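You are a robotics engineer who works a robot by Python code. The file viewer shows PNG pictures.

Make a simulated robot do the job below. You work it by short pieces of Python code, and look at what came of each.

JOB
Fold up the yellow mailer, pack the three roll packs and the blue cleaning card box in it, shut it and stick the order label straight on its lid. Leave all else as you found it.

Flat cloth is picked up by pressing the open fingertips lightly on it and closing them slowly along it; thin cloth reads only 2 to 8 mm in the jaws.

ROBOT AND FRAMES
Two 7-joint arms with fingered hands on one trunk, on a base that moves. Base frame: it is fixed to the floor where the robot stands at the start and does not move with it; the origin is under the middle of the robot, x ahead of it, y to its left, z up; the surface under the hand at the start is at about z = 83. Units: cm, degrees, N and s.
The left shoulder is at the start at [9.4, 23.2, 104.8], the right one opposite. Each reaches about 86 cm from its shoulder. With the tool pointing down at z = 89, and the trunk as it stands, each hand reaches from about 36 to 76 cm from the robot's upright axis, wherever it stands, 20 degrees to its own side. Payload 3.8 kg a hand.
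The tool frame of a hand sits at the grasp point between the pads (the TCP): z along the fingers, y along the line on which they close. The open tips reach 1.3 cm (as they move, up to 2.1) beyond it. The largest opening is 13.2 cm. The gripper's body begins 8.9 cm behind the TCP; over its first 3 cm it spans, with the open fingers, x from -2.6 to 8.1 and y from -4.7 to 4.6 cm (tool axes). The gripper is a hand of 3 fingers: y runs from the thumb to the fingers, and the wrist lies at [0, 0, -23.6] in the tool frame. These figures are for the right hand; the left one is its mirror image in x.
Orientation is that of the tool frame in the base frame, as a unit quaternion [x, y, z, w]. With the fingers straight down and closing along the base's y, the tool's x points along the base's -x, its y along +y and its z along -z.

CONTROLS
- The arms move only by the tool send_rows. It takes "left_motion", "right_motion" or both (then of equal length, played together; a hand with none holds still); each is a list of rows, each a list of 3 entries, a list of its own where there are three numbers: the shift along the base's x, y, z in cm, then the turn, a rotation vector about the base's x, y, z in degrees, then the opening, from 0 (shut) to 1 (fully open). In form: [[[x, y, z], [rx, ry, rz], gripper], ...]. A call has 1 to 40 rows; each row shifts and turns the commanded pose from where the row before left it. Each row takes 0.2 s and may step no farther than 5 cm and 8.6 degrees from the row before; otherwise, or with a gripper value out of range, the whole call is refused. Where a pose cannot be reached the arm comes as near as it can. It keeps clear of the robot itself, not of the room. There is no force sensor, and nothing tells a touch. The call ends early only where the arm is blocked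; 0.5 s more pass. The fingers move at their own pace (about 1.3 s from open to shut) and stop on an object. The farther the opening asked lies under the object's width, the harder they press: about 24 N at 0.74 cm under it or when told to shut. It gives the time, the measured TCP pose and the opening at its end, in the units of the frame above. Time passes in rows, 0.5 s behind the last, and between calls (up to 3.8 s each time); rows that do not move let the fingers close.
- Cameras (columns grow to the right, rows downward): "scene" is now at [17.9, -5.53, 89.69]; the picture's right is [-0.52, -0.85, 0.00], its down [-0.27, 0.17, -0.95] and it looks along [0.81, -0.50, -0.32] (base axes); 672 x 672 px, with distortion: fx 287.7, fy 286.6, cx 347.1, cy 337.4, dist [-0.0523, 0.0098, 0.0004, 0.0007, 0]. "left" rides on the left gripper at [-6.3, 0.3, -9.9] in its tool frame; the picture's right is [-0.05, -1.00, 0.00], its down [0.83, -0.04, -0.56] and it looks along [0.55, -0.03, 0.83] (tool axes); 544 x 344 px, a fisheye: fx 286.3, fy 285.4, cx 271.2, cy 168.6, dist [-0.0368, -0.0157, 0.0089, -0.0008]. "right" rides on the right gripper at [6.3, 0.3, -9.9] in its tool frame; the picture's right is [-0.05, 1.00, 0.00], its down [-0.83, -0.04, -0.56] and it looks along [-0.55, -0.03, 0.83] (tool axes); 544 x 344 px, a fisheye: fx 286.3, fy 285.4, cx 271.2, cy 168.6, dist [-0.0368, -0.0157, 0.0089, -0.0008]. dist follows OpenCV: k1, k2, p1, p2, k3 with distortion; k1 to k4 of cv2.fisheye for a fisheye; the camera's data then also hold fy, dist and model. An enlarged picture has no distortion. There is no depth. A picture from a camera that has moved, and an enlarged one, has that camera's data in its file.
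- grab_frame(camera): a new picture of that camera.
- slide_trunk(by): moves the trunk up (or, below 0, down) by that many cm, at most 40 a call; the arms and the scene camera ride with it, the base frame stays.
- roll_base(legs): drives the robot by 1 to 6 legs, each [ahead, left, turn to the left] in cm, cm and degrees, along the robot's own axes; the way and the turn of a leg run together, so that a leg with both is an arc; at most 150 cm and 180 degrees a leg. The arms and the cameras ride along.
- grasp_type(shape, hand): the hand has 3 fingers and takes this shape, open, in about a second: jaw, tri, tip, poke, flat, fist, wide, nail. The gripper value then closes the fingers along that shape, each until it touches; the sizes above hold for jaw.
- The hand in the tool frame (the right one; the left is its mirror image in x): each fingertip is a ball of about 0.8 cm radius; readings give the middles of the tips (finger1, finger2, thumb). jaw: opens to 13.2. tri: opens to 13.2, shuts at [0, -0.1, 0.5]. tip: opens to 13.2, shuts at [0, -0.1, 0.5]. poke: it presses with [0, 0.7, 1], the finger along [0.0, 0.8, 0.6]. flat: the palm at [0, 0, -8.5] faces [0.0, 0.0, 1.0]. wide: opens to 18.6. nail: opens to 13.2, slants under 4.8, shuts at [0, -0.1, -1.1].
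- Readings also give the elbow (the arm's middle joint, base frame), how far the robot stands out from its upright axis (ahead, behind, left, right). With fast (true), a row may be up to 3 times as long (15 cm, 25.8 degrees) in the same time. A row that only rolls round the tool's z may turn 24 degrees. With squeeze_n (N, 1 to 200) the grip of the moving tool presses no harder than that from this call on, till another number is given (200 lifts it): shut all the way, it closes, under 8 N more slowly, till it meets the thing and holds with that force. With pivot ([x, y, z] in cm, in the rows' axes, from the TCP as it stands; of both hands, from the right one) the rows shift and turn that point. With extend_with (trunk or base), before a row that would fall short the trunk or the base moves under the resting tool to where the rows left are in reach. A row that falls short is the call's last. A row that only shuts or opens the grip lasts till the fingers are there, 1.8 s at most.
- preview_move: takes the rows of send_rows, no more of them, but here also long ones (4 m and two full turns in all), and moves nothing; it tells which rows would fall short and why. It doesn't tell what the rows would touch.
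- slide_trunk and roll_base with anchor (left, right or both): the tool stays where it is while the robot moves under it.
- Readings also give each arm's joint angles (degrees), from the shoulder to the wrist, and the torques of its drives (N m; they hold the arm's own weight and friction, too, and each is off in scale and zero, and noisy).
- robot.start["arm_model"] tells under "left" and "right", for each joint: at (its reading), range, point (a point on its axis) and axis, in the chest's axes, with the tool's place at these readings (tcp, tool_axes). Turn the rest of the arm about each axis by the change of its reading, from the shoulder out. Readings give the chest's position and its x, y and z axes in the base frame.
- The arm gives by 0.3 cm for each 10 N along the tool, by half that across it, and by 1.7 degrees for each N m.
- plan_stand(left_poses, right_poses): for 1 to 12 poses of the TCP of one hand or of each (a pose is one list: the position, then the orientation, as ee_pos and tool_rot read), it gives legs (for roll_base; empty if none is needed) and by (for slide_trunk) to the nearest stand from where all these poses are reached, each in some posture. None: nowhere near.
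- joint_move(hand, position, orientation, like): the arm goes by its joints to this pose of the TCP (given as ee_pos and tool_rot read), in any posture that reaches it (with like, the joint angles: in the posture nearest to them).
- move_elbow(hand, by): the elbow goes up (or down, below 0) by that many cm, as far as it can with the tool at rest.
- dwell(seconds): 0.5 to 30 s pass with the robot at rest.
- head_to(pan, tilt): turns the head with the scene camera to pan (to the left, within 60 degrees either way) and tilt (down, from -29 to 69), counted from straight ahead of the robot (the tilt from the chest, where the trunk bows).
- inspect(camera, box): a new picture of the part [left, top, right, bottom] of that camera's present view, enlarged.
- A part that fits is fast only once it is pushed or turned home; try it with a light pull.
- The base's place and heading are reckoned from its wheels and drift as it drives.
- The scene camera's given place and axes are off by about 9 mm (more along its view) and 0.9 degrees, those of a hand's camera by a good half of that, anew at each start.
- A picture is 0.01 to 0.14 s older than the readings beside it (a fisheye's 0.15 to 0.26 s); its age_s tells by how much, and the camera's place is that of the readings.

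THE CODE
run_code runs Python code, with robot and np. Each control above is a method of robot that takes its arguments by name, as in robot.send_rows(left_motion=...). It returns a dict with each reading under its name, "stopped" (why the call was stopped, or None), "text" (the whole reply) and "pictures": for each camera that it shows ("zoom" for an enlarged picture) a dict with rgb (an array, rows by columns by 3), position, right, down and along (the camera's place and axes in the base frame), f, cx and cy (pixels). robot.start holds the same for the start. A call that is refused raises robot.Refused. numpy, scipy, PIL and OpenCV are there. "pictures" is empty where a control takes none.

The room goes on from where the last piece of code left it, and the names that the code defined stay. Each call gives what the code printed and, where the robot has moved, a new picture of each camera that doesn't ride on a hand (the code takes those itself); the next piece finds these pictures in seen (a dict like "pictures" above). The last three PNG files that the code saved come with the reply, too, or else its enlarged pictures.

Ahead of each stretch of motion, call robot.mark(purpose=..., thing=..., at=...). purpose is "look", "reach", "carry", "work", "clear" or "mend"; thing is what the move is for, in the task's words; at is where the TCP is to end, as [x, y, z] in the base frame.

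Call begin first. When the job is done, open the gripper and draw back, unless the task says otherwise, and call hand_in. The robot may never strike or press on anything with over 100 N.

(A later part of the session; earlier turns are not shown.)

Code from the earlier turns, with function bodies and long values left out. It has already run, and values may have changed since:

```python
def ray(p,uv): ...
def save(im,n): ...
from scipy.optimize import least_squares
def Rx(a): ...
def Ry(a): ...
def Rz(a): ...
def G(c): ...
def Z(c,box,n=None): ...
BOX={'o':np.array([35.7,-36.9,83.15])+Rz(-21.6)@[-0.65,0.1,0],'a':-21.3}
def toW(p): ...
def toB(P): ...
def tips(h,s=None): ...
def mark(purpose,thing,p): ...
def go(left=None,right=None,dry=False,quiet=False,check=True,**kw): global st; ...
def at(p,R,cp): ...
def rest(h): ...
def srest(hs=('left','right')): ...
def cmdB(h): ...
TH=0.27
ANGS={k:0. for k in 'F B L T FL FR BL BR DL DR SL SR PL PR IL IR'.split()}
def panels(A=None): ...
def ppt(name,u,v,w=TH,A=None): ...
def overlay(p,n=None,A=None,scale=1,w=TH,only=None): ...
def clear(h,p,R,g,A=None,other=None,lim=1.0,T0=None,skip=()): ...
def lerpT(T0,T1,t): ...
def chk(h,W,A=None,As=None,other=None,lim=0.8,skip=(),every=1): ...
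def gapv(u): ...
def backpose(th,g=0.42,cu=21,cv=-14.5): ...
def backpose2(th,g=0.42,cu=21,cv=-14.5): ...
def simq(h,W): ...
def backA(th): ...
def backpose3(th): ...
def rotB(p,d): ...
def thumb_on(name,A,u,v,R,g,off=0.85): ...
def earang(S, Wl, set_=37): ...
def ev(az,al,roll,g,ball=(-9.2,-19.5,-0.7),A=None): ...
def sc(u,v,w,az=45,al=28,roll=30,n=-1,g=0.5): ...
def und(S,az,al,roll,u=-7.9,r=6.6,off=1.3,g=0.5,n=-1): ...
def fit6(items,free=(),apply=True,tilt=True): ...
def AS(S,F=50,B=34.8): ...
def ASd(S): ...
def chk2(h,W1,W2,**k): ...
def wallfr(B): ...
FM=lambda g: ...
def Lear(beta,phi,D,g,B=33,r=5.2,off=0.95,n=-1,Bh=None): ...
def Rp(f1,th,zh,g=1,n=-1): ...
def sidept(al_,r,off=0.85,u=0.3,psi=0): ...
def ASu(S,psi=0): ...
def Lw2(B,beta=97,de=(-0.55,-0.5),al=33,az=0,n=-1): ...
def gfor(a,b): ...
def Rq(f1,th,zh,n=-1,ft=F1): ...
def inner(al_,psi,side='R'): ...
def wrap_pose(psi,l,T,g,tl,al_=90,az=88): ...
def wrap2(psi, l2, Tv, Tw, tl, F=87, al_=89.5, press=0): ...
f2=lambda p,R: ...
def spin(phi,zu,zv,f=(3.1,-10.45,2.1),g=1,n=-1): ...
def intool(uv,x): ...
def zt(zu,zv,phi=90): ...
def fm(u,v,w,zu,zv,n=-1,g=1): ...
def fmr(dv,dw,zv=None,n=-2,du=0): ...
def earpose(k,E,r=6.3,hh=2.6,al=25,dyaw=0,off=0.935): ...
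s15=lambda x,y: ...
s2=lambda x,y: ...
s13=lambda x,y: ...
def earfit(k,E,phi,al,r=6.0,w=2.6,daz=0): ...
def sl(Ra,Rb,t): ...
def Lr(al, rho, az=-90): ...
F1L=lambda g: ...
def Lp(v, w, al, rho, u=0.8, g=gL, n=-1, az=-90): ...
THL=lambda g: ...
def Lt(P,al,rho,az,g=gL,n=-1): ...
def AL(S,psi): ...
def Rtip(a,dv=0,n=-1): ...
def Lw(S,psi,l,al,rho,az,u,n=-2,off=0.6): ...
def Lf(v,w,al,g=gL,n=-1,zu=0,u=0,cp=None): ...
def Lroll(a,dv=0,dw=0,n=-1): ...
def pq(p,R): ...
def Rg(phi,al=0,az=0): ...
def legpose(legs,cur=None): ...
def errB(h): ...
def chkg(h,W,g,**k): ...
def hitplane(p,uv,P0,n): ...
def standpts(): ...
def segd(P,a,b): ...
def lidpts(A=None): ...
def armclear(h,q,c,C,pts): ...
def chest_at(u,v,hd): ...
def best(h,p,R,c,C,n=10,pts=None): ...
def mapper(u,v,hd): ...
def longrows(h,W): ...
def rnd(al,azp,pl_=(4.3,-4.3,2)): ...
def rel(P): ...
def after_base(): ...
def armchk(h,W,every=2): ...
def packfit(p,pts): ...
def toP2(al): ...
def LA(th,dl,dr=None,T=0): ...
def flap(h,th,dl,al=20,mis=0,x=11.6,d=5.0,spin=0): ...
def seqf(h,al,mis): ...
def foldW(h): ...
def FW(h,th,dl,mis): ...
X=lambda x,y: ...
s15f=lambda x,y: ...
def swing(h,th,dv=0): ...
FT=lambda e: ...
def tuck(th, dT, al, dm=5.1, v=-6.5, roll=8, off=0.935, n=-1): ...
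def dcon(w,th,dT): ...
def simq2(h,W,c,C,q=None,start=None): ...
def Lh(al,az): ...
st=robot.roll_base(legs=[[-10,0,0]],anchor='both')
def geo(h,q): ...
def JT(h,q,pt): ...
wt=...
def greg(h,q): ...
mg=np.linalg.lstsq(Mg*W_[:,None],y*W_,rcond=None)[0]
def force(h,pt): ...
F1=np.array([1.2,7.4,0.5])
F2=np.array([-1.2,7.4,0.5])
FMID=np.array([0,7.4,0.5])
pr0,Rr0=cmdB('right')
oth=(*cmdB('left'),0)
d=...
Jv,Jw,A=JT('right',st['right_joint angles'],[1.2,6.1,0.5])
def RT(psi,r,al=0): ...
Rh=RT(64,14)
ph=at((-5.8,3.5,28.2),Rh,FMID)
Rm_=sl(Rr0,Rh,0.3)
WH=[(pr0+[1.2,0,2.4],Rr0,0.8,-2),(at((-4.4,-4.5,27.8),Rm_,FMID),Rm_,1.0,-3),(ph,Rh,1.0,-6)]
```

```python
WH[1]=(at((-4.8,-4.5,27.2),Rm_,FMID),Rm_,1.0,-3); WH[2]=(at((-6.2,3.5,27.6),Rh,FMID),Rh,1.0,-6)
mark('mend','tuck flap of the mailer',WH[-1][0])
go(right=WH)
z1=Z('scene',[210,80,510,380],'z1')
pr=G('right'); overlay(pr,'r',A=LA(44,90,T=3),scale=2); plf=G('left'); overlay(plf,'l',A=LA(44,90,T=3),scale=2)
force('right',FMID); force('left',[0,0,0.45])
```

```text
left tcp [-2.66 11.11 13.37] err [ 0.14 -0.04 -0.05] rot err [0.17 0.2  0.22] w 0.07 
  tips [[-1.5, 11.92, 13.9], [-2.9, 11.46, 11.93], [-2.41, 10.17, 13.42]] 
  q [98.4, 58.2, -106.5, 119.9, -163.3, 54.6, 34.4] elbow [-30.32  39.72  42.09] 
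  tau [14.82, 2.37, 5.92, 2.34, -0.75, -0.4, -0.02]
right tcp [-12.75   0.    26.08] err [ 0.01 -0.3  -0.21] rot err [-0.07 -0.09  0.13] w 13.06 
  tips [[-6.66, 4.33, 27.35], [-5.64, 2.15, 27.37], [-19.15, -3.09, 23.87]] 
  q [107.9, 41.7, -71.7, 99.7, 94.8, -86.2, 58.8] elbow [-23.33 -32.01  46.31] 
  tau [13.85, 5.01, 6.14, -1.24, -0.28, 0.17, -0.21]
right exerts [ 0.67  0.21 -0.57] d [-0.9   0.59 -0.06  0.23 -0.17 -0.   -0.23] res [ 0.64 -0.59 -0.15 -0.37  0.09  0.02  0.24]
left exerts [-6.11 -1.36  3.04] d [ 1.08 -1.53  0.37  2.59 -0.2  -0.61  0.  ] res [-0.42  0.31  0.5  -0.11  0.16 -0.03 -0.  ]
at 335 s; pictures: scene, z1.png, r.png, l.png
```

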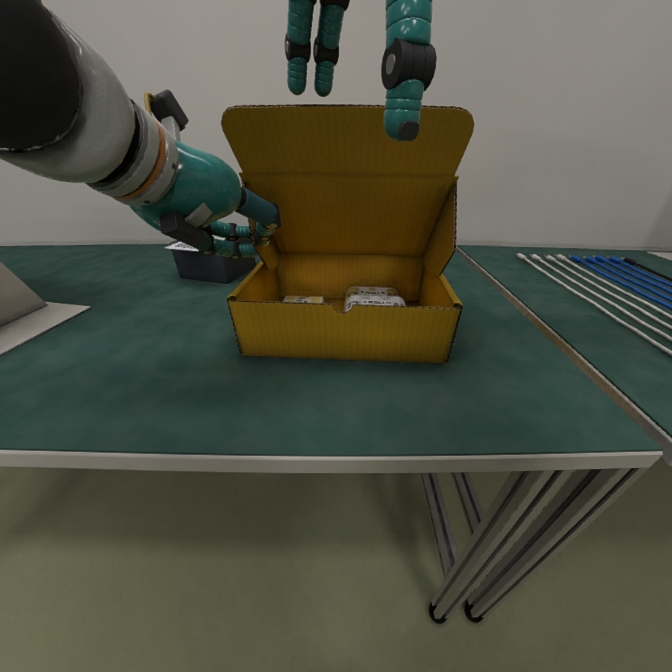

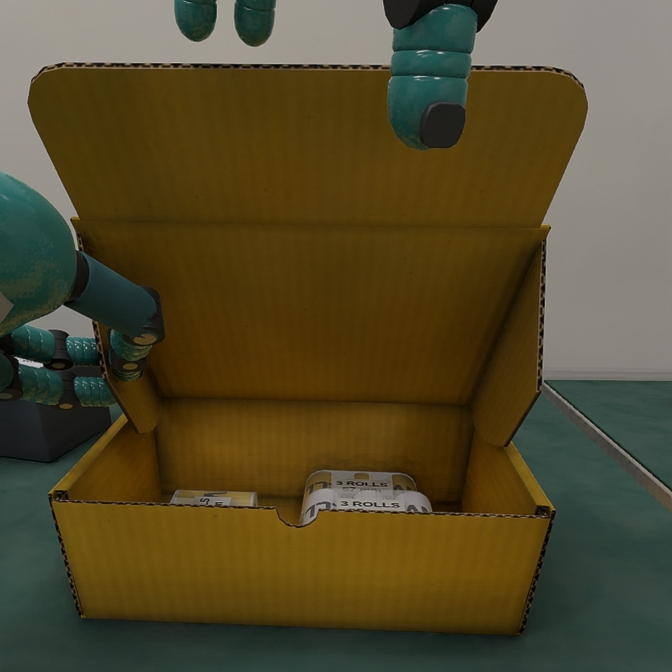

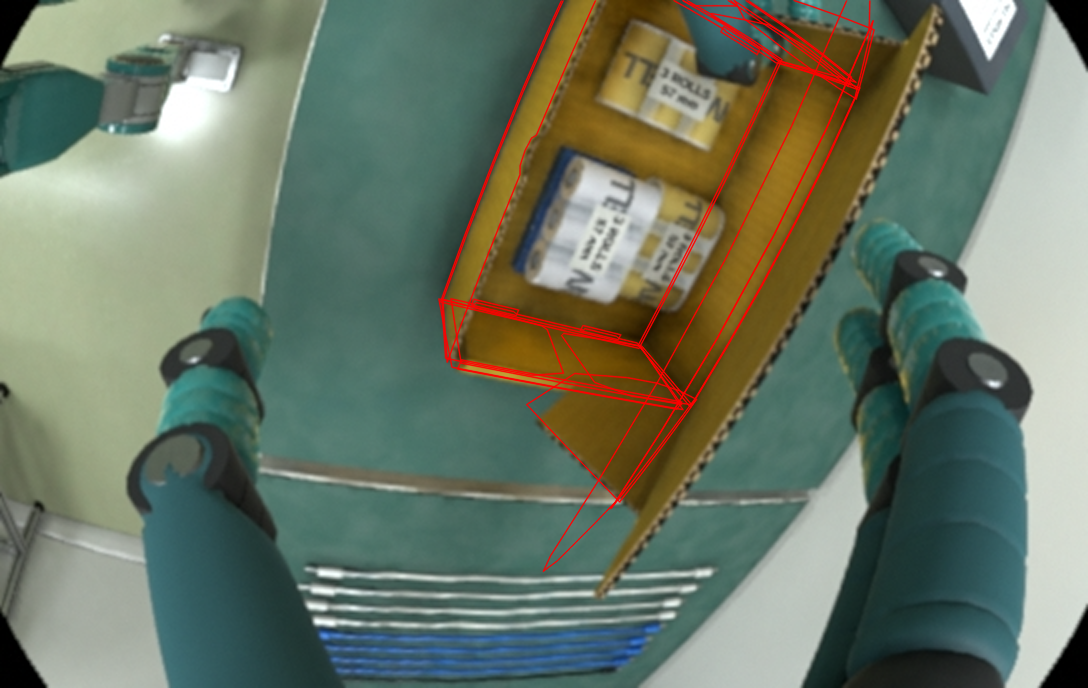

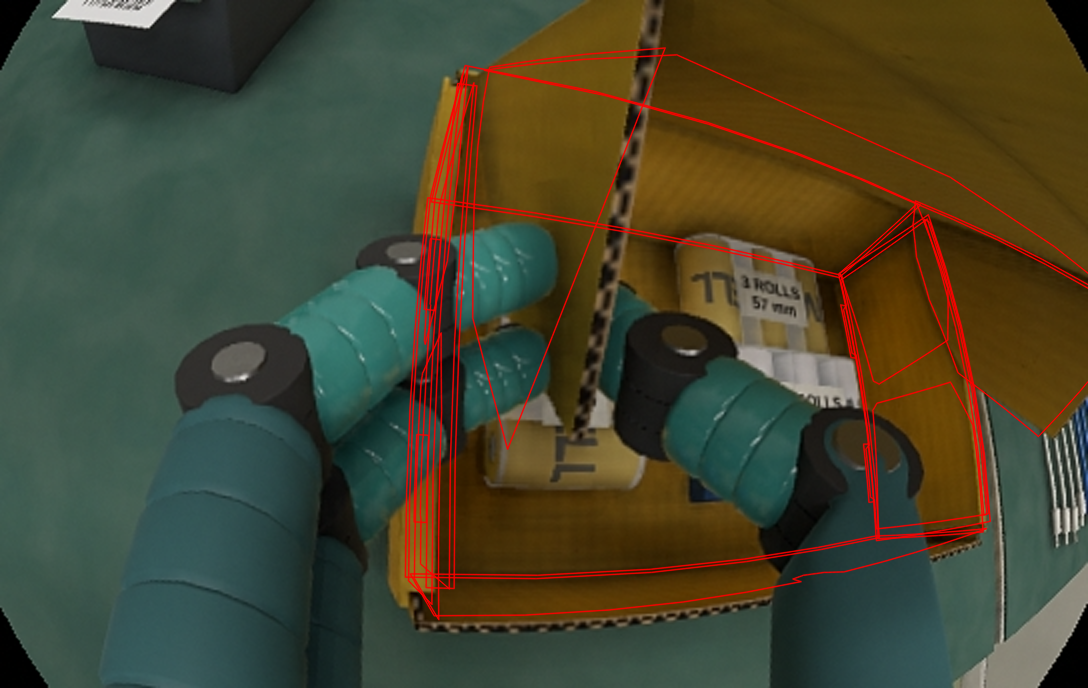

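```python
items=[(z1,(54,501),'F',-16.5,12.8,0.135),(z1,(549,517),'F',-16.5,-12.8,0.135),(z1,(85,616),'F',-8.42,12.8,0),(z1,(519,632),'F',-8.42,-12.8,0),(z1,(296,525),'F',-15.45,0,0.135),
(z1,(72,218),'L',33.05,12.05,0.135),(z1,(550,227),'L',33.05,-12.05,0.135),(z1,(160,398),'L',16.5,11.9),(z1,(473,404),'L',16.5,-11.9),
(z1,(541,389),'DR',29.9,-19.2,0.135),(z1,(506,445),'DR',23.8,-19.2,0.135),(z1,(140,432),'DL',23.8,19.2,0.135),(z1,(106,379),'DL',29.9,19.2,0.135),
(z1,(28,103),'T',38.6,11.55,0.135),(z1,(587,108),'T',38.6,-11.55,0.135),(z1,(63,64),'T',40.7,9.5,0.135),(z1,(549,68),'T',40.7,-9.5,0.135),
(pr,s2(539,421),'DR',29.9,-19.2,0.135),(pr,s2(598,594),'T',40.1,-10.95,0.135),(pr,s2(457,365),'F',-16.5,-12.8,0.135),(plf,s2(578,437),'DL',29.9,19.2,0.135),(plf,s2(418,626),'F',-16.5,12.8,0.135)]
fit6(items,free=('L','T','DL','DR'),apply=True,tilt=False)
th0=180-ANGS['B']-ANGS['L']; print(th0)
overlay(G('right'),'r',scale=2); overlay(G('scene'),'o1',scale=2)
def tloc(P,A=None): 
    T=panels(A)['T'][0]; return (np.linalg.inv(T)@np.r_[P,1])[:3]-[33.05,0,0]
print([tloc(toB(t)) for t in tips('right')]); srest()
```

```text
d pose [0.12 0.36 0.3 ] lift,roll,pitch [ 0. -0.  0.] {'L': 49.3, 'T': 0.1, 'DL': 102.1, 'DR': 87.3} 
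 res [0.01 0.12 0.22 0.17 0.21 0.07 0.07 0.26 0.44 0.06 0.05 0.12 0.11 0.33 0.4  0.14 0.22 0.1  0.15 0.64 0.43 0.23]
47.996471796552186
[array([ 8.55,  4.  , -0.7 ]), array([ 7.89,  1.82, -1.46]), array([14.38, -3.35, 10.93])]
left rest [-3.09 10.77 13.3 ] err [-0.23 -0.02 -0.12] rot [0.14 0.18 0.16] tips [[-1.93, 11.58, 13.83], [-3.33, 11.13, 11.86], [-2.84, 9.83, 13.35]]
right rest [-12.8   -0.58  25.99] err [ 0.08 -0.58 -0.3 ] rot [-0.11 -0.19  0.23] tips [[-6.69, 3.73, 27.27], [-5.67, 1.54, 27.3], [-19.2, -3.65, 23.77]]
at 335 s; pictures: r.png, o1.png
```

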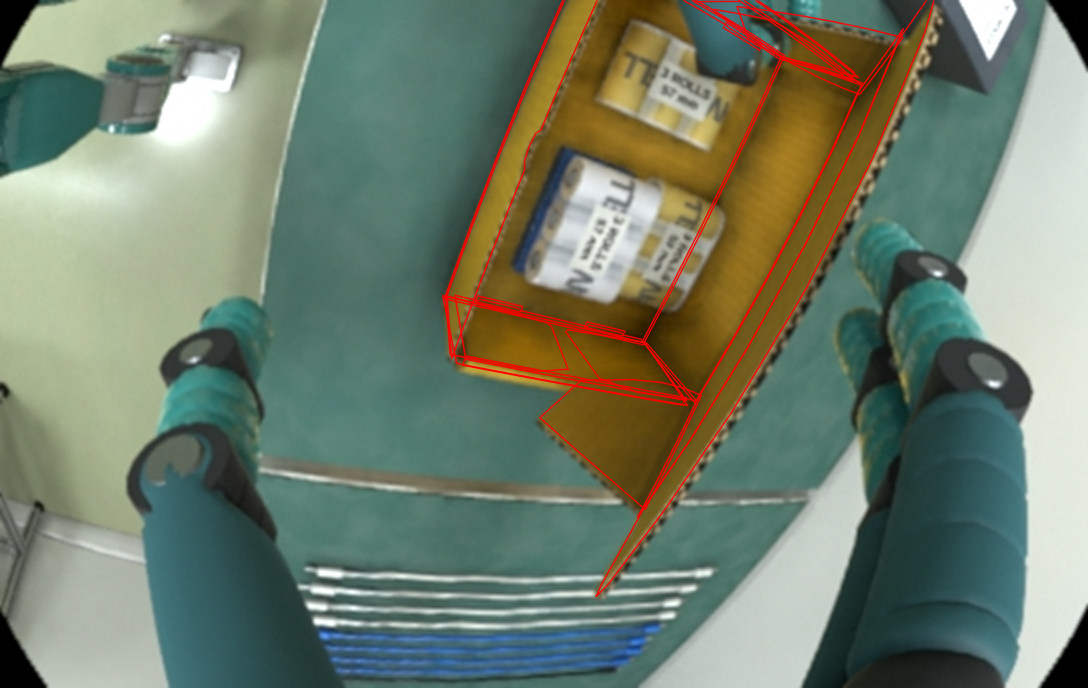

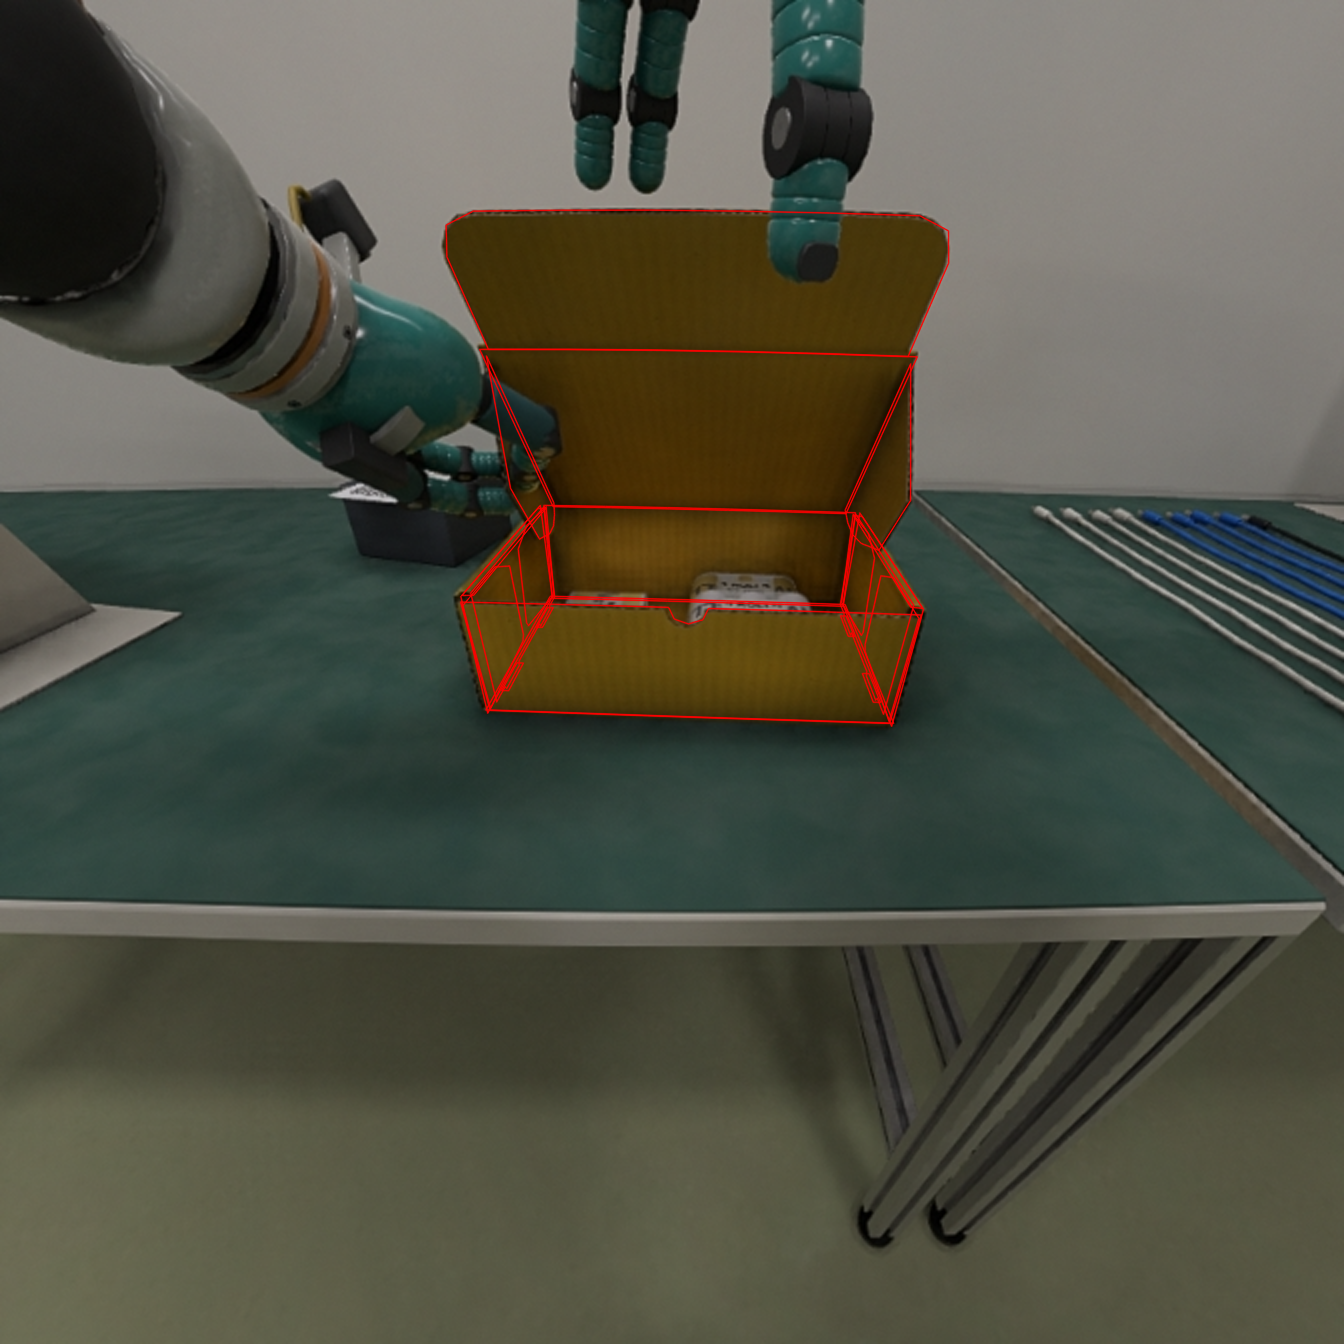

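```python
def tk(th,dT,R,dm,v,fing=None,off=0.935,n=-1,g=1.0):
    A=LA(th,92,T=dT); c=ppt('T',33.05+dm,v,0.135,A); no=ppt('T',33.05+dm,v,-0.865,A)-c
    p=at(c,R,F1 if fing is None else fing); d=min((p+R@f-c)@no for f in(F1,F2)); return (p+no*(off-d),R,g,n)
th=48.5
W=[tk(th,-5,RT(64,14),6.9,6,n=-2),tk(th,1,RT(64,14),6.75,6),tk(th,8,RT(64,15),6.6,6),tk(th,15,RT(64,16),6.45,6),tk(th,22,RT(64,18),6.3,6),tk(th,30,RT(64,20),6.2,6)]
oth=(*cmdB('left'),0)
for w,T in zip(W,(-5,1,8,15,22,30)): print(w[0],clear('right',w[0],w[1],1,LA(th,95,T=T),oth,1.0))
mark('work','tuck flap of the mailer (fold)',W[-1][0])
go(left=[(None,None,0,-1)],right=W,squeeze_n=24)
A1=LA(th,95,90,T=30)
z1=Z('scene',[210,80,510,380]); overlay(z1,'z1',A=A1)
pr=G('right'); overlay(pr,'r',A=A1,scale=2); plf=G('left'); overlay(plf,'l',A=A1,scale=2)
force('right',F1); force('left',[0,0,0.45])
```

```text
[-10.91   1.72  25.34] {'T': ('f1tip', -0.0)}
[-11.43   1.72  24.85] {'T': ('f1tip', 0.0)}
[-11.95   1.73  24.11] {'T': ('f1tip', 0.0)}
[-12.38   1.74  23.33] {'T': ('f1tip', 0.0)}
[-12.68   1.77  22.38] {'T': ('f1tip', -0.0)}
[-12.98   1.8   21.34] {'T': ('f1tip', -0.0)}
left tcp [-2.78 10.69 13.38] err [ 0.08 -0.11 -0.04] rot err [0.32 0.22 0.17] w 0.08 
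  tips [[-1.68, 11.54, 13.93], [-3.12, 10.99, 11.94], [-2.58, 9.93, 13.4]] 
  q [98.5, 58.2, -106.5, 120.1, -163.1, 54.8, 34.3] elbow [-30.23  39.52  42.09] 
  tau [19.73, 5.22, 8.88, 0.83, -2.18, 0.73, 0.01]
right tcp [-12.62   1.96  21.73] err [0.37 0.16 0.39] rot err [ 0.82 -0.92  0.06] w 13.09 
  tips [[-6.7, 6.14, 24.03], [-5.68, 3.99, 23.91], [-18.73, -0.96, 18.65]] 
  q [104.0, 39.9, -74.4, 106.0, 82.8, -79.3, 66.5] elbow [-23.11 -31.7   44.09] 
  tau [10.76, 3.58, 3.36, -0.76, 0.61, -0.3, -0.15]
right exerts [ 0.76  0.3  -7.24] d [-3.9  -0.8  -2.94  0.36  0.84 -0.49 -0.18] res [ 0.37 -0.35 -0.11 -0.    0.01  0.01  0.17]
left exerts [-5.94  1.27 12.62] d [ 5.97  1.32  3.29  1.07 -1.65  0.52  0.03] res [-0.59  0.34  0.84 -0.2   0.29 -0.04 -0.03]
at 338 s; pictures: scene, z1.png, r.png, l.png
```

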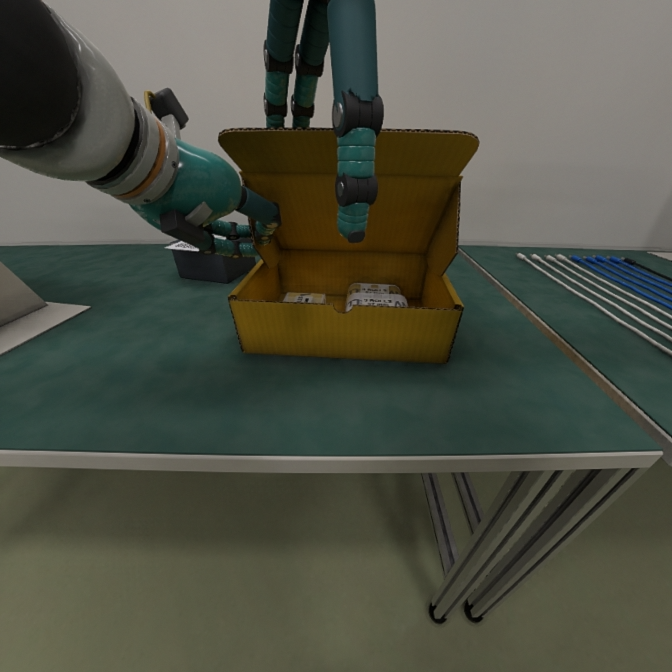

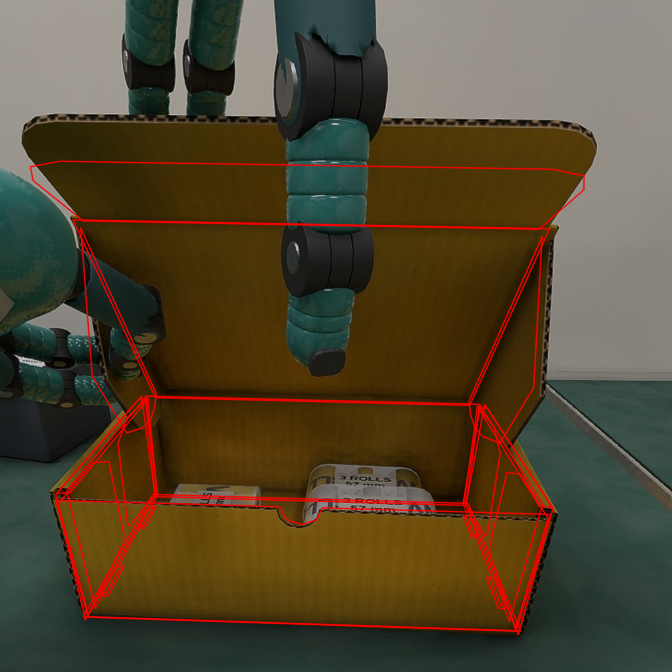

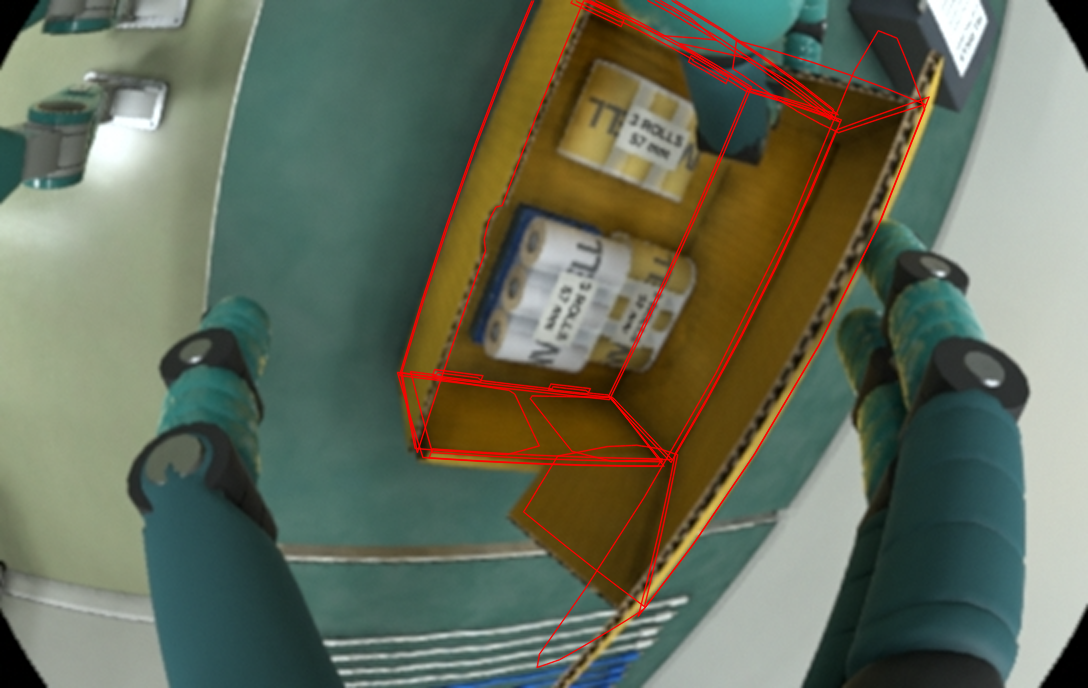

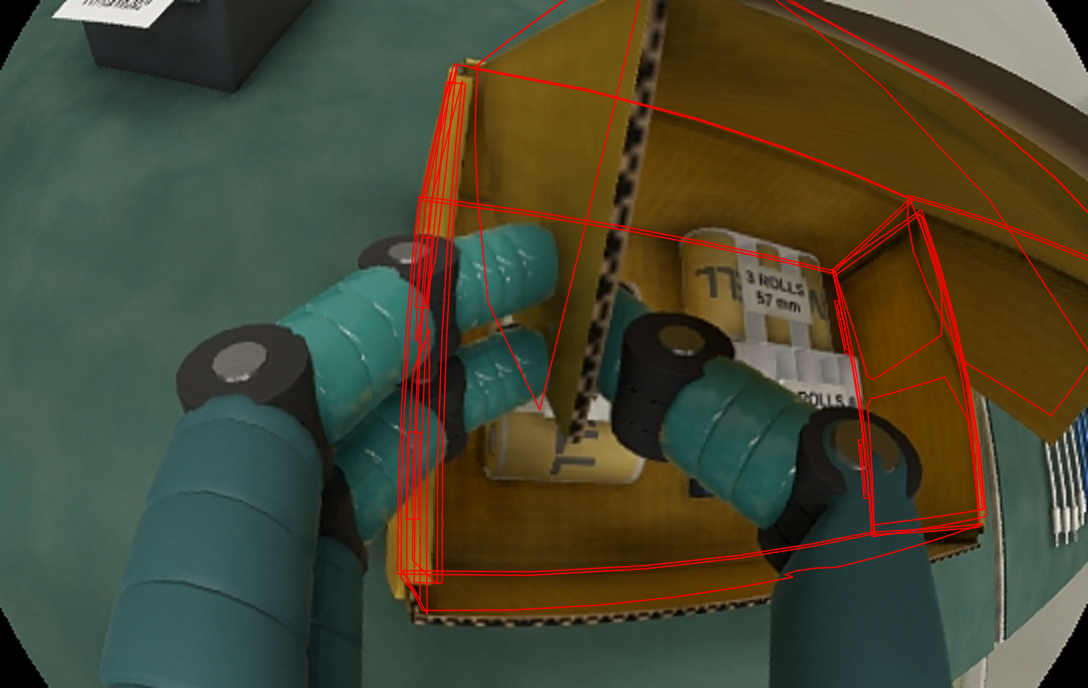

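```python
save(z1['rgb'],'z1')
def fitx(items,free=('L','T','DL','DR')):
    o0,a0=BOX['o'].copy(),BOX['a']; free=list(free)
    def place(x,k,A):
        M=np.eye(4); M[:3,:3]=Rz(x[2])@Rx(x[4])@Ry(x[5]); M[:3,3]=[x[0],x[1],x[3]]; return M@panels(A)[k][0]
    def f(x):
        A=dict(zip(free,x[6:])); r=[]
        for it in items:
            p,uv,k,u,v=it[:5]; w=it[5] if len(it)>5 else TH
            P=toW((place(x,k,A)@[u,v,w,1])[:3]); o,D=ray(p,uv); d=P-o; r+=list(d-D[0]*(d@D[0]))
        return np.r_[r,x[:3]*0.01,x[3:6]*np.array([0.05,0.02,0.02]),(x[6:]-[ANGS[k] for k in free])*1e-4]
    s=least_squares(f,np.r_[np.zeros(6),[ANGS[k] for k in free]],loss='soft_l1',f_scale=0.2); x=s.x; A=dict(zip(free,x[6:]))
    print('d pose',x[:3],'lift,roll,pitch',x[3:6],{k:round(float(v),1) for k,v in A.items()},'\n res',np.linalg.norm(s.fun[:3*len(items)].reshape(-1,3),axis=1))
    return place(x,'T',A),place(x,'L',A),A
```

```text
at 338 s; pictures: z1.png
```

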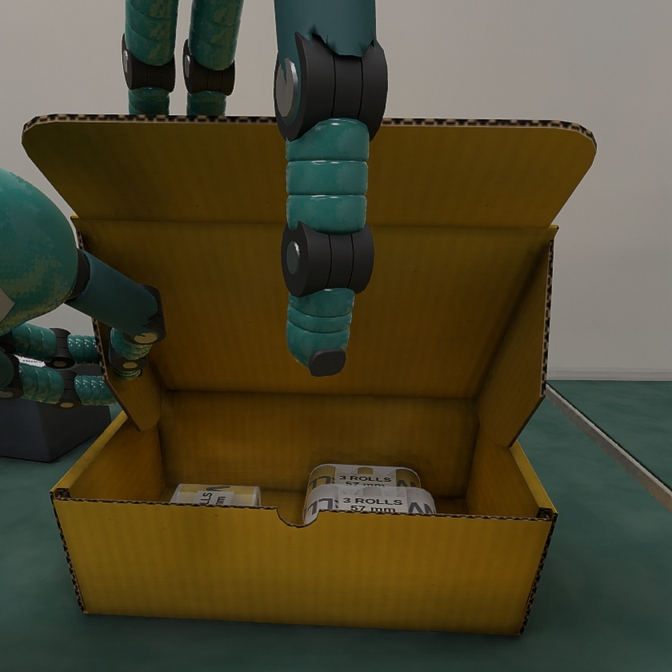

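```python
items=[(z1,(55,498),'F',-16.5,12.8,0.135),(z1,(553,519),'F',-16.5,-12.8,0.135),(z1,(87,612),'F',-8.42,12.8,0),(z1,(520,634),'F',-8.42,-12.8,0),(z1,(298,525),'F',-15.45,0,0.135),
(z1,(72,217),'L',33.05,12.05,0.135),(z1,(558,227),'L',33.05,-12.05,0.135),(z1,(163,390),'L',16.5,11.9),(z1,(478,398),'L',16.5,-11.9),
(z1,(544,393),'DR',29.9,-19.2,0.135),(z1,(510,445),'DR',23.8,-19.2,0.135),(z1,(141,430),'DL',23.8,19.2,0.135),(z1,(106,379),'DL',29.9,19.2,0.135),
(z1,(22,142),'T',38.6,11.55,0.135),(z1,(596,152),'T',38.6,-11.55,0.135),(z1,(55,117),'T',40.7,9.5,0.135),(z1,(559,123),'T',40.7,-9.5,0.135),
(pr,s2(511,515),'DR',29.9,-19.2,0.135),(pr,s2(645,612),'L',33.05,-12.05,0),(pr,s2(938,55),'T',40.1,10.95,0.135),(pr,s2(420,457),'F',-16.5,-12.8,0.135),(plf,s2(574,440),'DL',29.9,19.2,0.135),(plf,s2(416,617),'F',-16.5,12.8,0.135)]
TT,TL,A=fitx(items)
P,R=rest('right'); print([((np.linalg.inv(TT)@np.r_[toB(P+R@np.array(t)),1])[:3]-[33.05,0,0]).round(2) for t in st['right_fingertips'][:2]]); srest()
Z('right',[395,85,485,175],'zr')
```

```text
d pose [ 0.08 -0.19 -1.02] lift,roll,pitch [ 0.32 -0.06 -1.08] {'L': 50.3, 'T': 15.2, 'DL': 101.4, 'DR': 88.1} 
 res [0.03 0.2  0.16 0.11 0.16 0.06 0.07 0.16 0.33 0.01 0.07 0.1  0.04 0.24 0.07 0.2  0.21 0.06 0.92 0.2  0.58 0.46 0.27]
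[array([ 5.82,  6.09, -0.45]), array([ 4.86,  3.96, -0.89])]
left rest [-3.18 10.8  13.4 ] err [-0.31  0.   -0.02] rot [0.11 0.07 0.06] tips [[-2.08, 11.65, 13.95], [-3.51, 11.1, 11.96], [-2.98, 10.04, 13.42]]
right rest [-12.66   1.86  21.68] err [0.32 0.07 0.35] rot [ 0.72 -1.07  0.08] tips [[-6.75, 6.05, 23.99], [-5.74, 3.9, 23.88], [-18.77, -1.06, 18.6]]
at 338 s; pictures: zr.png
```

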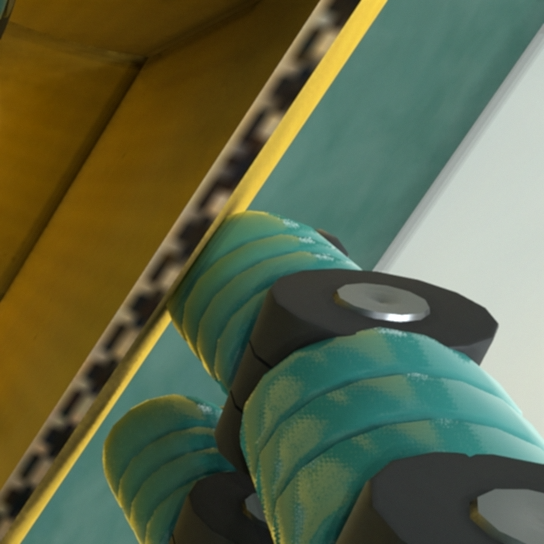

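```python
W=[tk(th,35,RT(64,21),6.1,6),tk(th,40,RT(64,22),6.05,6),tk(th,45,RT(64,23),6.0,6)]
for w,T in zip(W,(35,40,45)): print(w[0],clear('right',w[0],w[1],1,LA(th,95,T=T-10),oth,1.0))
mark('work','tuck flap of the mailer (fold)',W[-1][0])
go(right=W)
A1=LA(47,100,88,T=32)
z1=Z('scene',[210,80,510,380]); overlay(z1,'z1',A=A1)
pr=G('right'); overlay(pr,'r',A=A1,scale=2); plf=G('left'); overlay(plf,'l',A=A1,scale=2)
force('right',F1); force('left',[0,0,0.45])
```

```text
[-13.08   1.81  20.69] {'T': ('f1tip', -0.8)}
[-13.18   1.83  20.06] {'T': ('f1tip', -0.8)}
[-13.23   1.85  19.41] {'T': ('f1tip', -0.8), 'other': ('f1tip', 2.79)}
left tcp [-2.75 10.74 13.4 ] err [ 0.11 -0.06 -0.02] rot err [0.32 0.22 0.17] w 0.07 
  tips [[-1.66, 11.52, 14.01], [-3.09, 11.04, 11.96], [-2.55, 9.98, 13.42]] 
  q [98.4, 58.1, -106.5, 120.0, -163.1, 54.7, 34.3] elbow [-30.16  39.51  42.07] 
  tau [19.44, 4.84, 8.59, 1.03, -1.87, 0.63, -0.01]
right tcp [-13.04   2.03  19.55] err [0.19 0.18 0.14] rot err [ 0.7  -0.97  0.03] w 13.11 
  tips [[-7.41, 6.07, 21.97], [-6.22, 4.01, 22.11], [-19.0, -0.81, 16.12]] 
  q [102.6, 40.2, -77.0, 110.0, 77.2, -76.4, 70.9] elbow [-23.14 -32.31  42.77] 
  tau [10.8, 4.17, 3.75, -0.76, 0.52, -0.36, -0.13]
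right exerts [ 0.63 -0.48 -6.05] d [-3.69 -0.12 -2.53  0.21  0.79 -0.54 -0.17] res [ 0.66 -0.48 -0.21 -0.03  0.01  0.01  0.2 ]
left exerts [-6.43  1.26 11.73] d [ 5.67  0.93  3.    1.26 -1.34  0.42  0.01] res [-0.87  0.49  0.7  -0.12  0.17 -0.04 -0.01]
at 339 s; pictures: scene, z1.png, r.png, l.png
```

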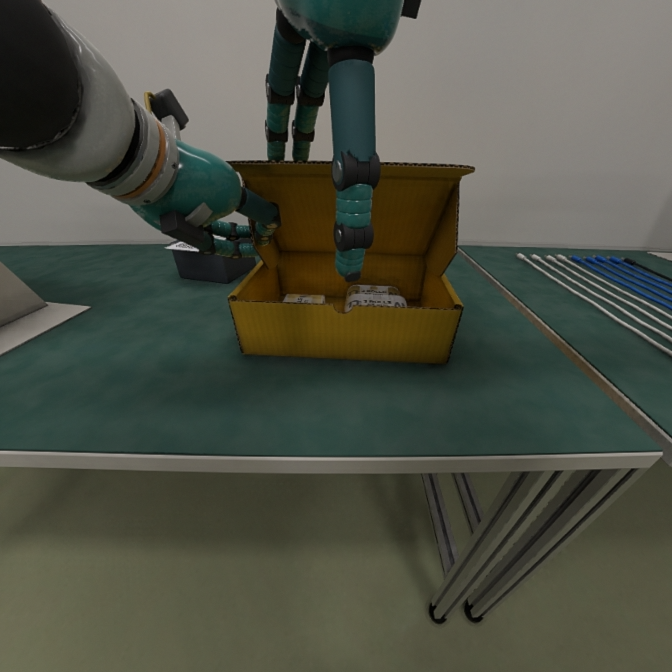

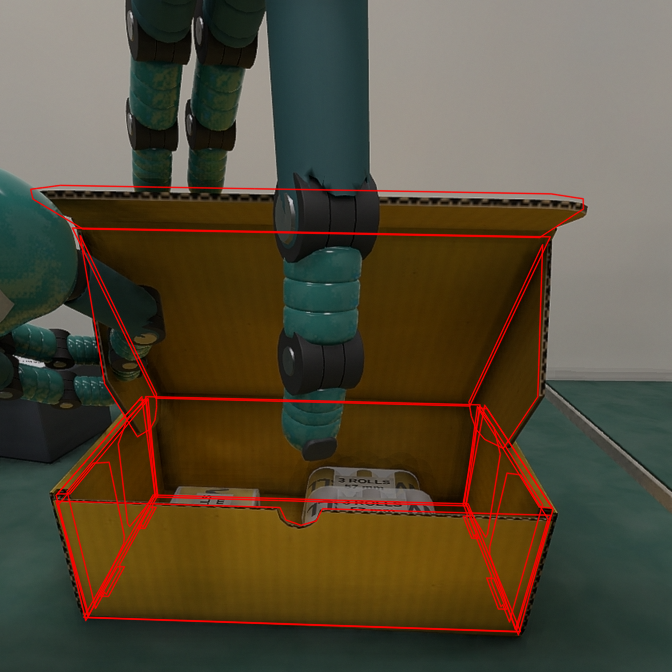

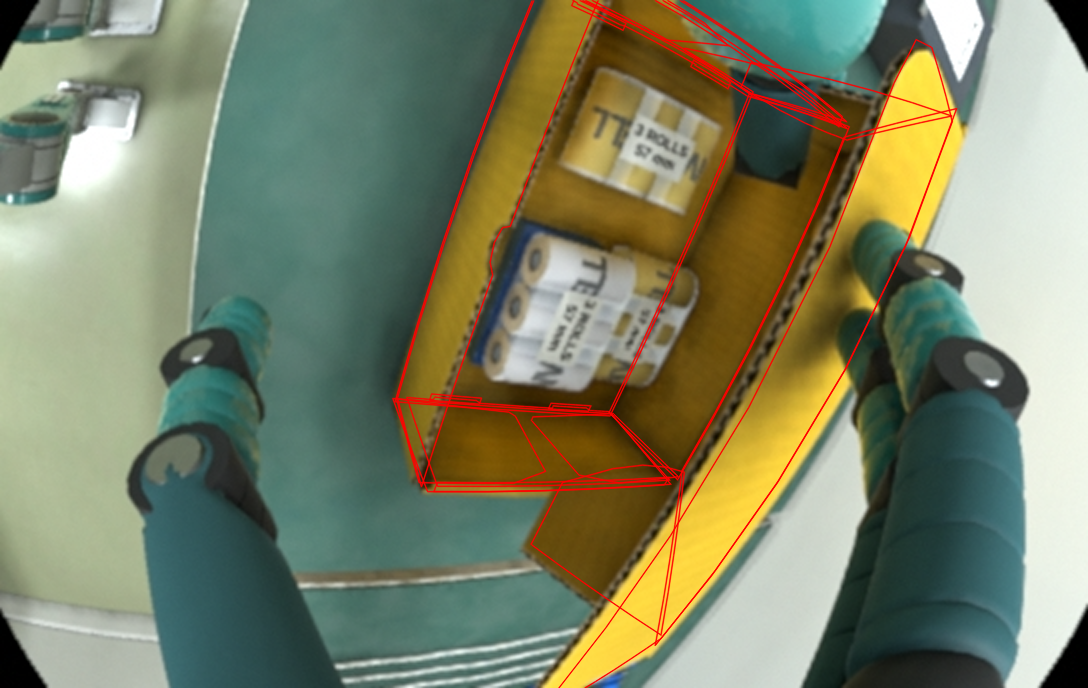

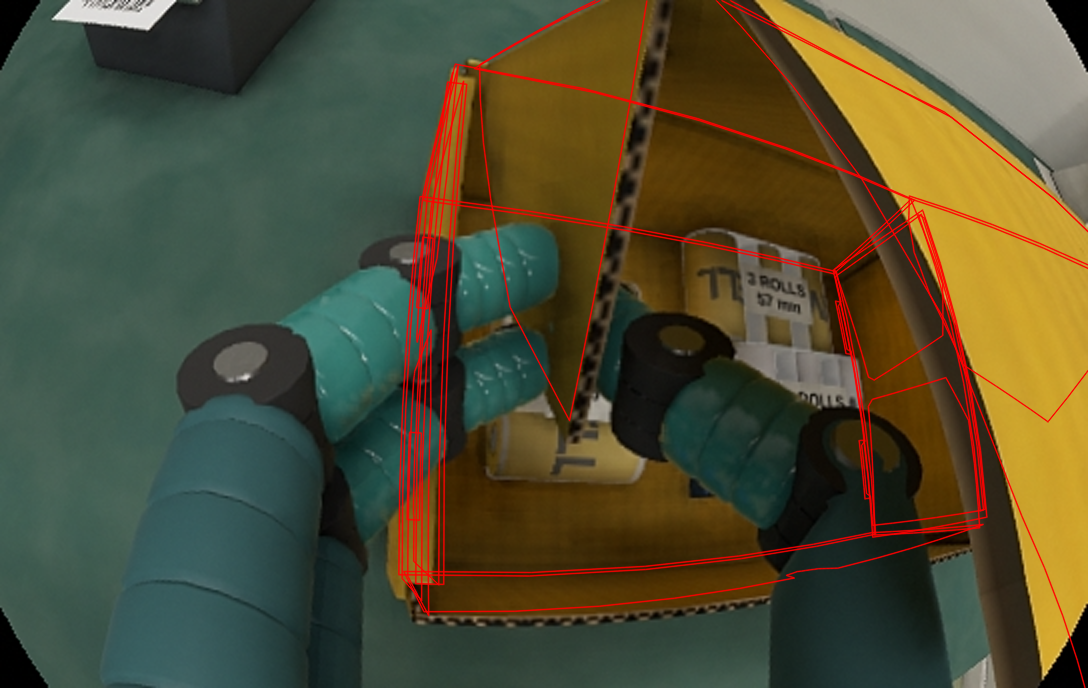

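```python
TH1=np.array([0,-7.5,0.4])
def LT(psi,r,al=0): return Ry(-al)@Rz(psi)@Rx(-r)@Rg(90)
def lth(th,d,v,R,off=0.985,n=-1,g=1.0):
    A=LA(th,92); c=ppt('L',16.5+d,v,0.135,A); no=ppt('L',16.5+d,v,-0.865,A)-c
    return (at(c+no*off,R,TH1),R,g,n)
pl,Rl=cmdB('left'); print(pl,Rl)
RL1=LT(25,18,8); print(RL1)
w5=lth(46,2.4,7.5,RL1,off=1.5,n=-3); print(w5[0])
Ra=sl(Rl,RL1,0.15); Rb=sl(Rl,RL1,0.6)
WL=[(None,None,0.25,-1),(pl+[-4.3,0.6,-0.5],Rl,0.25,-3),(np.array([-7.5,17.2,13.6]),Ra,0.25,-3),(np.array([-2.5,21.5,14.5]),Rb,0.6,-4),(np.array([3.5,20,13.5]),RL1,1.0,-3),(w5[0]+[0.8,2.0,1.2],RL1,1.0,-2),w5]
wr=tk(th,57,RT(62,23,4),5.9,6)
chk('left',WL,A=LA(46,90,T=46),other=(wr[0],wr[1],1),lim=1.2)
go(left=WL,dry=True); armchk('left',WL,2)
print(clear('left',pl,Rl,0,LA(47.5,100,T=47),lim=2))
```

```text
[-2.86 10.8  13.42] [[-0.57  0.05  0.82]
 [-0.18  0.97 -0.19]
 [-0.8  -0.26 -0.55]]
[[-0.9  -0.36  0.26]
 [-0.42  0.86 -0.28]
 [-0.13 -0.36 -0.92]]
[ 6.09 14.08  8.57]
left 0 [-2.9 10.8 13.4] {'T': ('thp', -0.11), 'DL': ('f2tip', -0.13), 'other': ('thp', 1.47)}
left 1 [-4.3 11.  13.2] {'T': ('thp', 0.71), 'DL': ('f2tip', 0.25), 'other': ('thm', 1.98)}
left 2 [-5.7 11.2 13.1] {'DL': ('f1tip', 0.7), 'other': ('thm', 2.64)}
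left 3 [-7.2 11.4 12.9] {'DL': ('f1tip', 1.15)}
left 17 [ 6.4 14.7  9. ] {'L': ('thtip', 0.98)}
left 18 [ 6.1 14.1  8.6] {'L': ('thtip', 0.52)}
19 rows; every row is in reach
0 [  94.   59. -102.  120. -163.   56.   31.] [-30.  40.  40.] stand [25.1 26.5] lid [16.9  3.5] 0.0
2 [  75.   61.  -80.  126. -163.   64.   16.] [-33.  44.  33.] stand [24.4 26.3] lid [18.5  3.8] 0.0
4 [  56.   61.  -58.  129. -159.   67.    0.] [-37.  46.  27.] stand [24.5 24.5] lid [20.1  5.8] 0.0
6 [  56.   69.  -56.  129. -148.   62.   -2.] [-39.  48.  30.] stand [25.  20.7] lid [22.  6.] 0.0
8 [  62.   70.  -56.  119. -128.   59.  -10.] [-38.  48.  32.] stand [22.3 18.2] lid [22.8  6.7] 0.0
10 [  68.   69.  -56.  106. -109.   61.  -21.] [-37.  47.  34.] stand [18.3 15.9] lid [23.6  7.9] 0.0
12 [ 74.  58. -57.  85. -96.  68. -31.] [-32.  42.  33.] stand [14.8 16.7] lid [17.7  5.7] 0.0
14 [ 78.  47. -59.  65. -93.  71. -37.] [-28.  37.  32.] stand [14.1 17.2] lid [12.   1.5] 0.0
16 [ 79.  41. -60.  59. -94.  69. -38.] [-27.  34.  31.] stand [15.4 19.1] lid [8.7 0.4] 0.0
18 [ 79.  41. -61.  61. -95.  68. -36.] [-27.  34.  31.] stand [16.2 20.3] lid [ 8.3 -0.4] 0.0
{'T': ('thp', 0.38), 'DL': ('f2tip', -0.56)}
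at 339 s; pictures: scene
```

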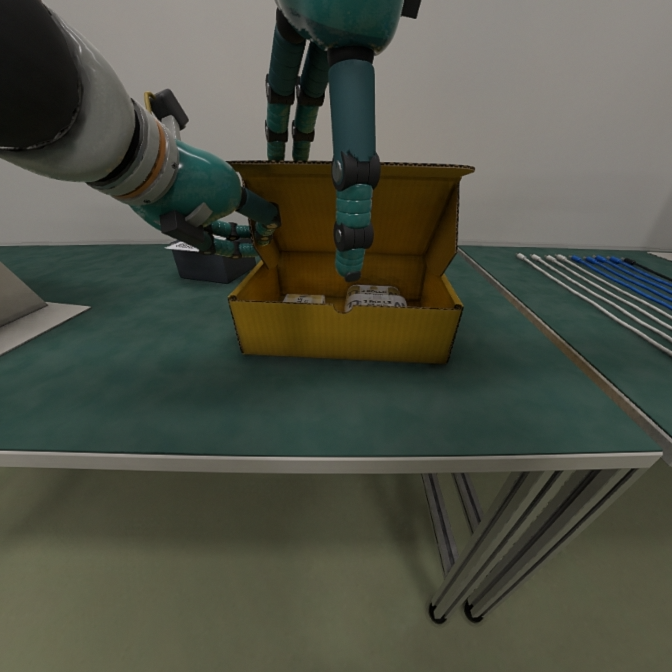

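```python
W=[tk(th,50,RT(64,23,2),5.95,6),tk(th,54,RT(63,23,4),5.9,6)]
mark('work','tuck flap of the mailer (fold)',W[-1][0])
go(right=W,quiet=True)
force('right',F1)
WL[0]=(pl+[0,0.5,-0.1],Rl,0.2,-1); WL[1]=(pl+[-4.3,1.0,-0.6],Rl,0.2,-3); WL[2]=(np.array([-7.5,17.2,13.6]),Ra,0.2,-3)
mark('clear','left dust flap of the mailer',WL[2][0])
go(left=WL[:3])
A1=LA(46,88,88,T=44)
z1=Z('scene',[210,80,510,380]); overlay(z1,'z1',A=A1)
pr=G('right'); overlay(pr,'r',A=A1,scale=2); plf=G('left'); overlay(plf,'l',A=A1,scale=2)
force('right',F1); force('left',[0,0,0.45])
```

```text
right exerts [ 0.53  0.01 -5.75] d [-2.98 -1.11 -2.3   0.07  0.86 -0.43 -0.14] res [ 0.18  0.35 -0.2   0.16 -0.01  0.08  0.12]
left tcp [-7.63 17.04 13.52] err [-0.13 -0.16 -0.08] rot err [-0.14 -0.05  0.07] w 2.7 
  tips [[-6.45, 19.16, 13.46], [-8.03, 18.72, 11.67], [-7.32, 14.83, 13.95]] 
  q [70.5, 73.0, -73.9, 129.2, -151.2, 56.2, 9.6] elbow [-37.92  47.85  35.18] 
  tau [12.23, 5.03, 6.17, 2.13, -0.93, -0.17, -0.07]
right tcp [-12.95   1.95  18.28] err [0.05 0.2  0.16] rot err [-0.02 -0.11  0.26] w 13.12 
  tips [[-7.48, 6.31, 21.14], [-6.33, 4.11, 21.18], [-18.66, -1.06, 14.57]] 
  q [101.8, 40.1, -78.8, 112.6, 72.0, -75.9, 72.8] elbow [-22.94 -32.13  42.2 ] 
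  tau [13.4, 4.34, 6.01, -0.64, -0.37, 0.18, -0.17]
right exerts [ 0.5   0.62 -0.97] d [-0.97  0.11 -0.22  0.2  -0.06  0.02 -0.21] res [ 0.61 -0.35 -0.06 -0.26  0.11  0.03  0.19]
left exerts [-2.55 -0.23  2.76] d [ 1.02 -1.    0.24  1.42 -0.4  -0.05 -0.04] res [-0.18  0.94  0.53 -0.42  0.32 -0.18  0.04]
at 343 s; pictures: scene, z1.png, r.png, l.png
```

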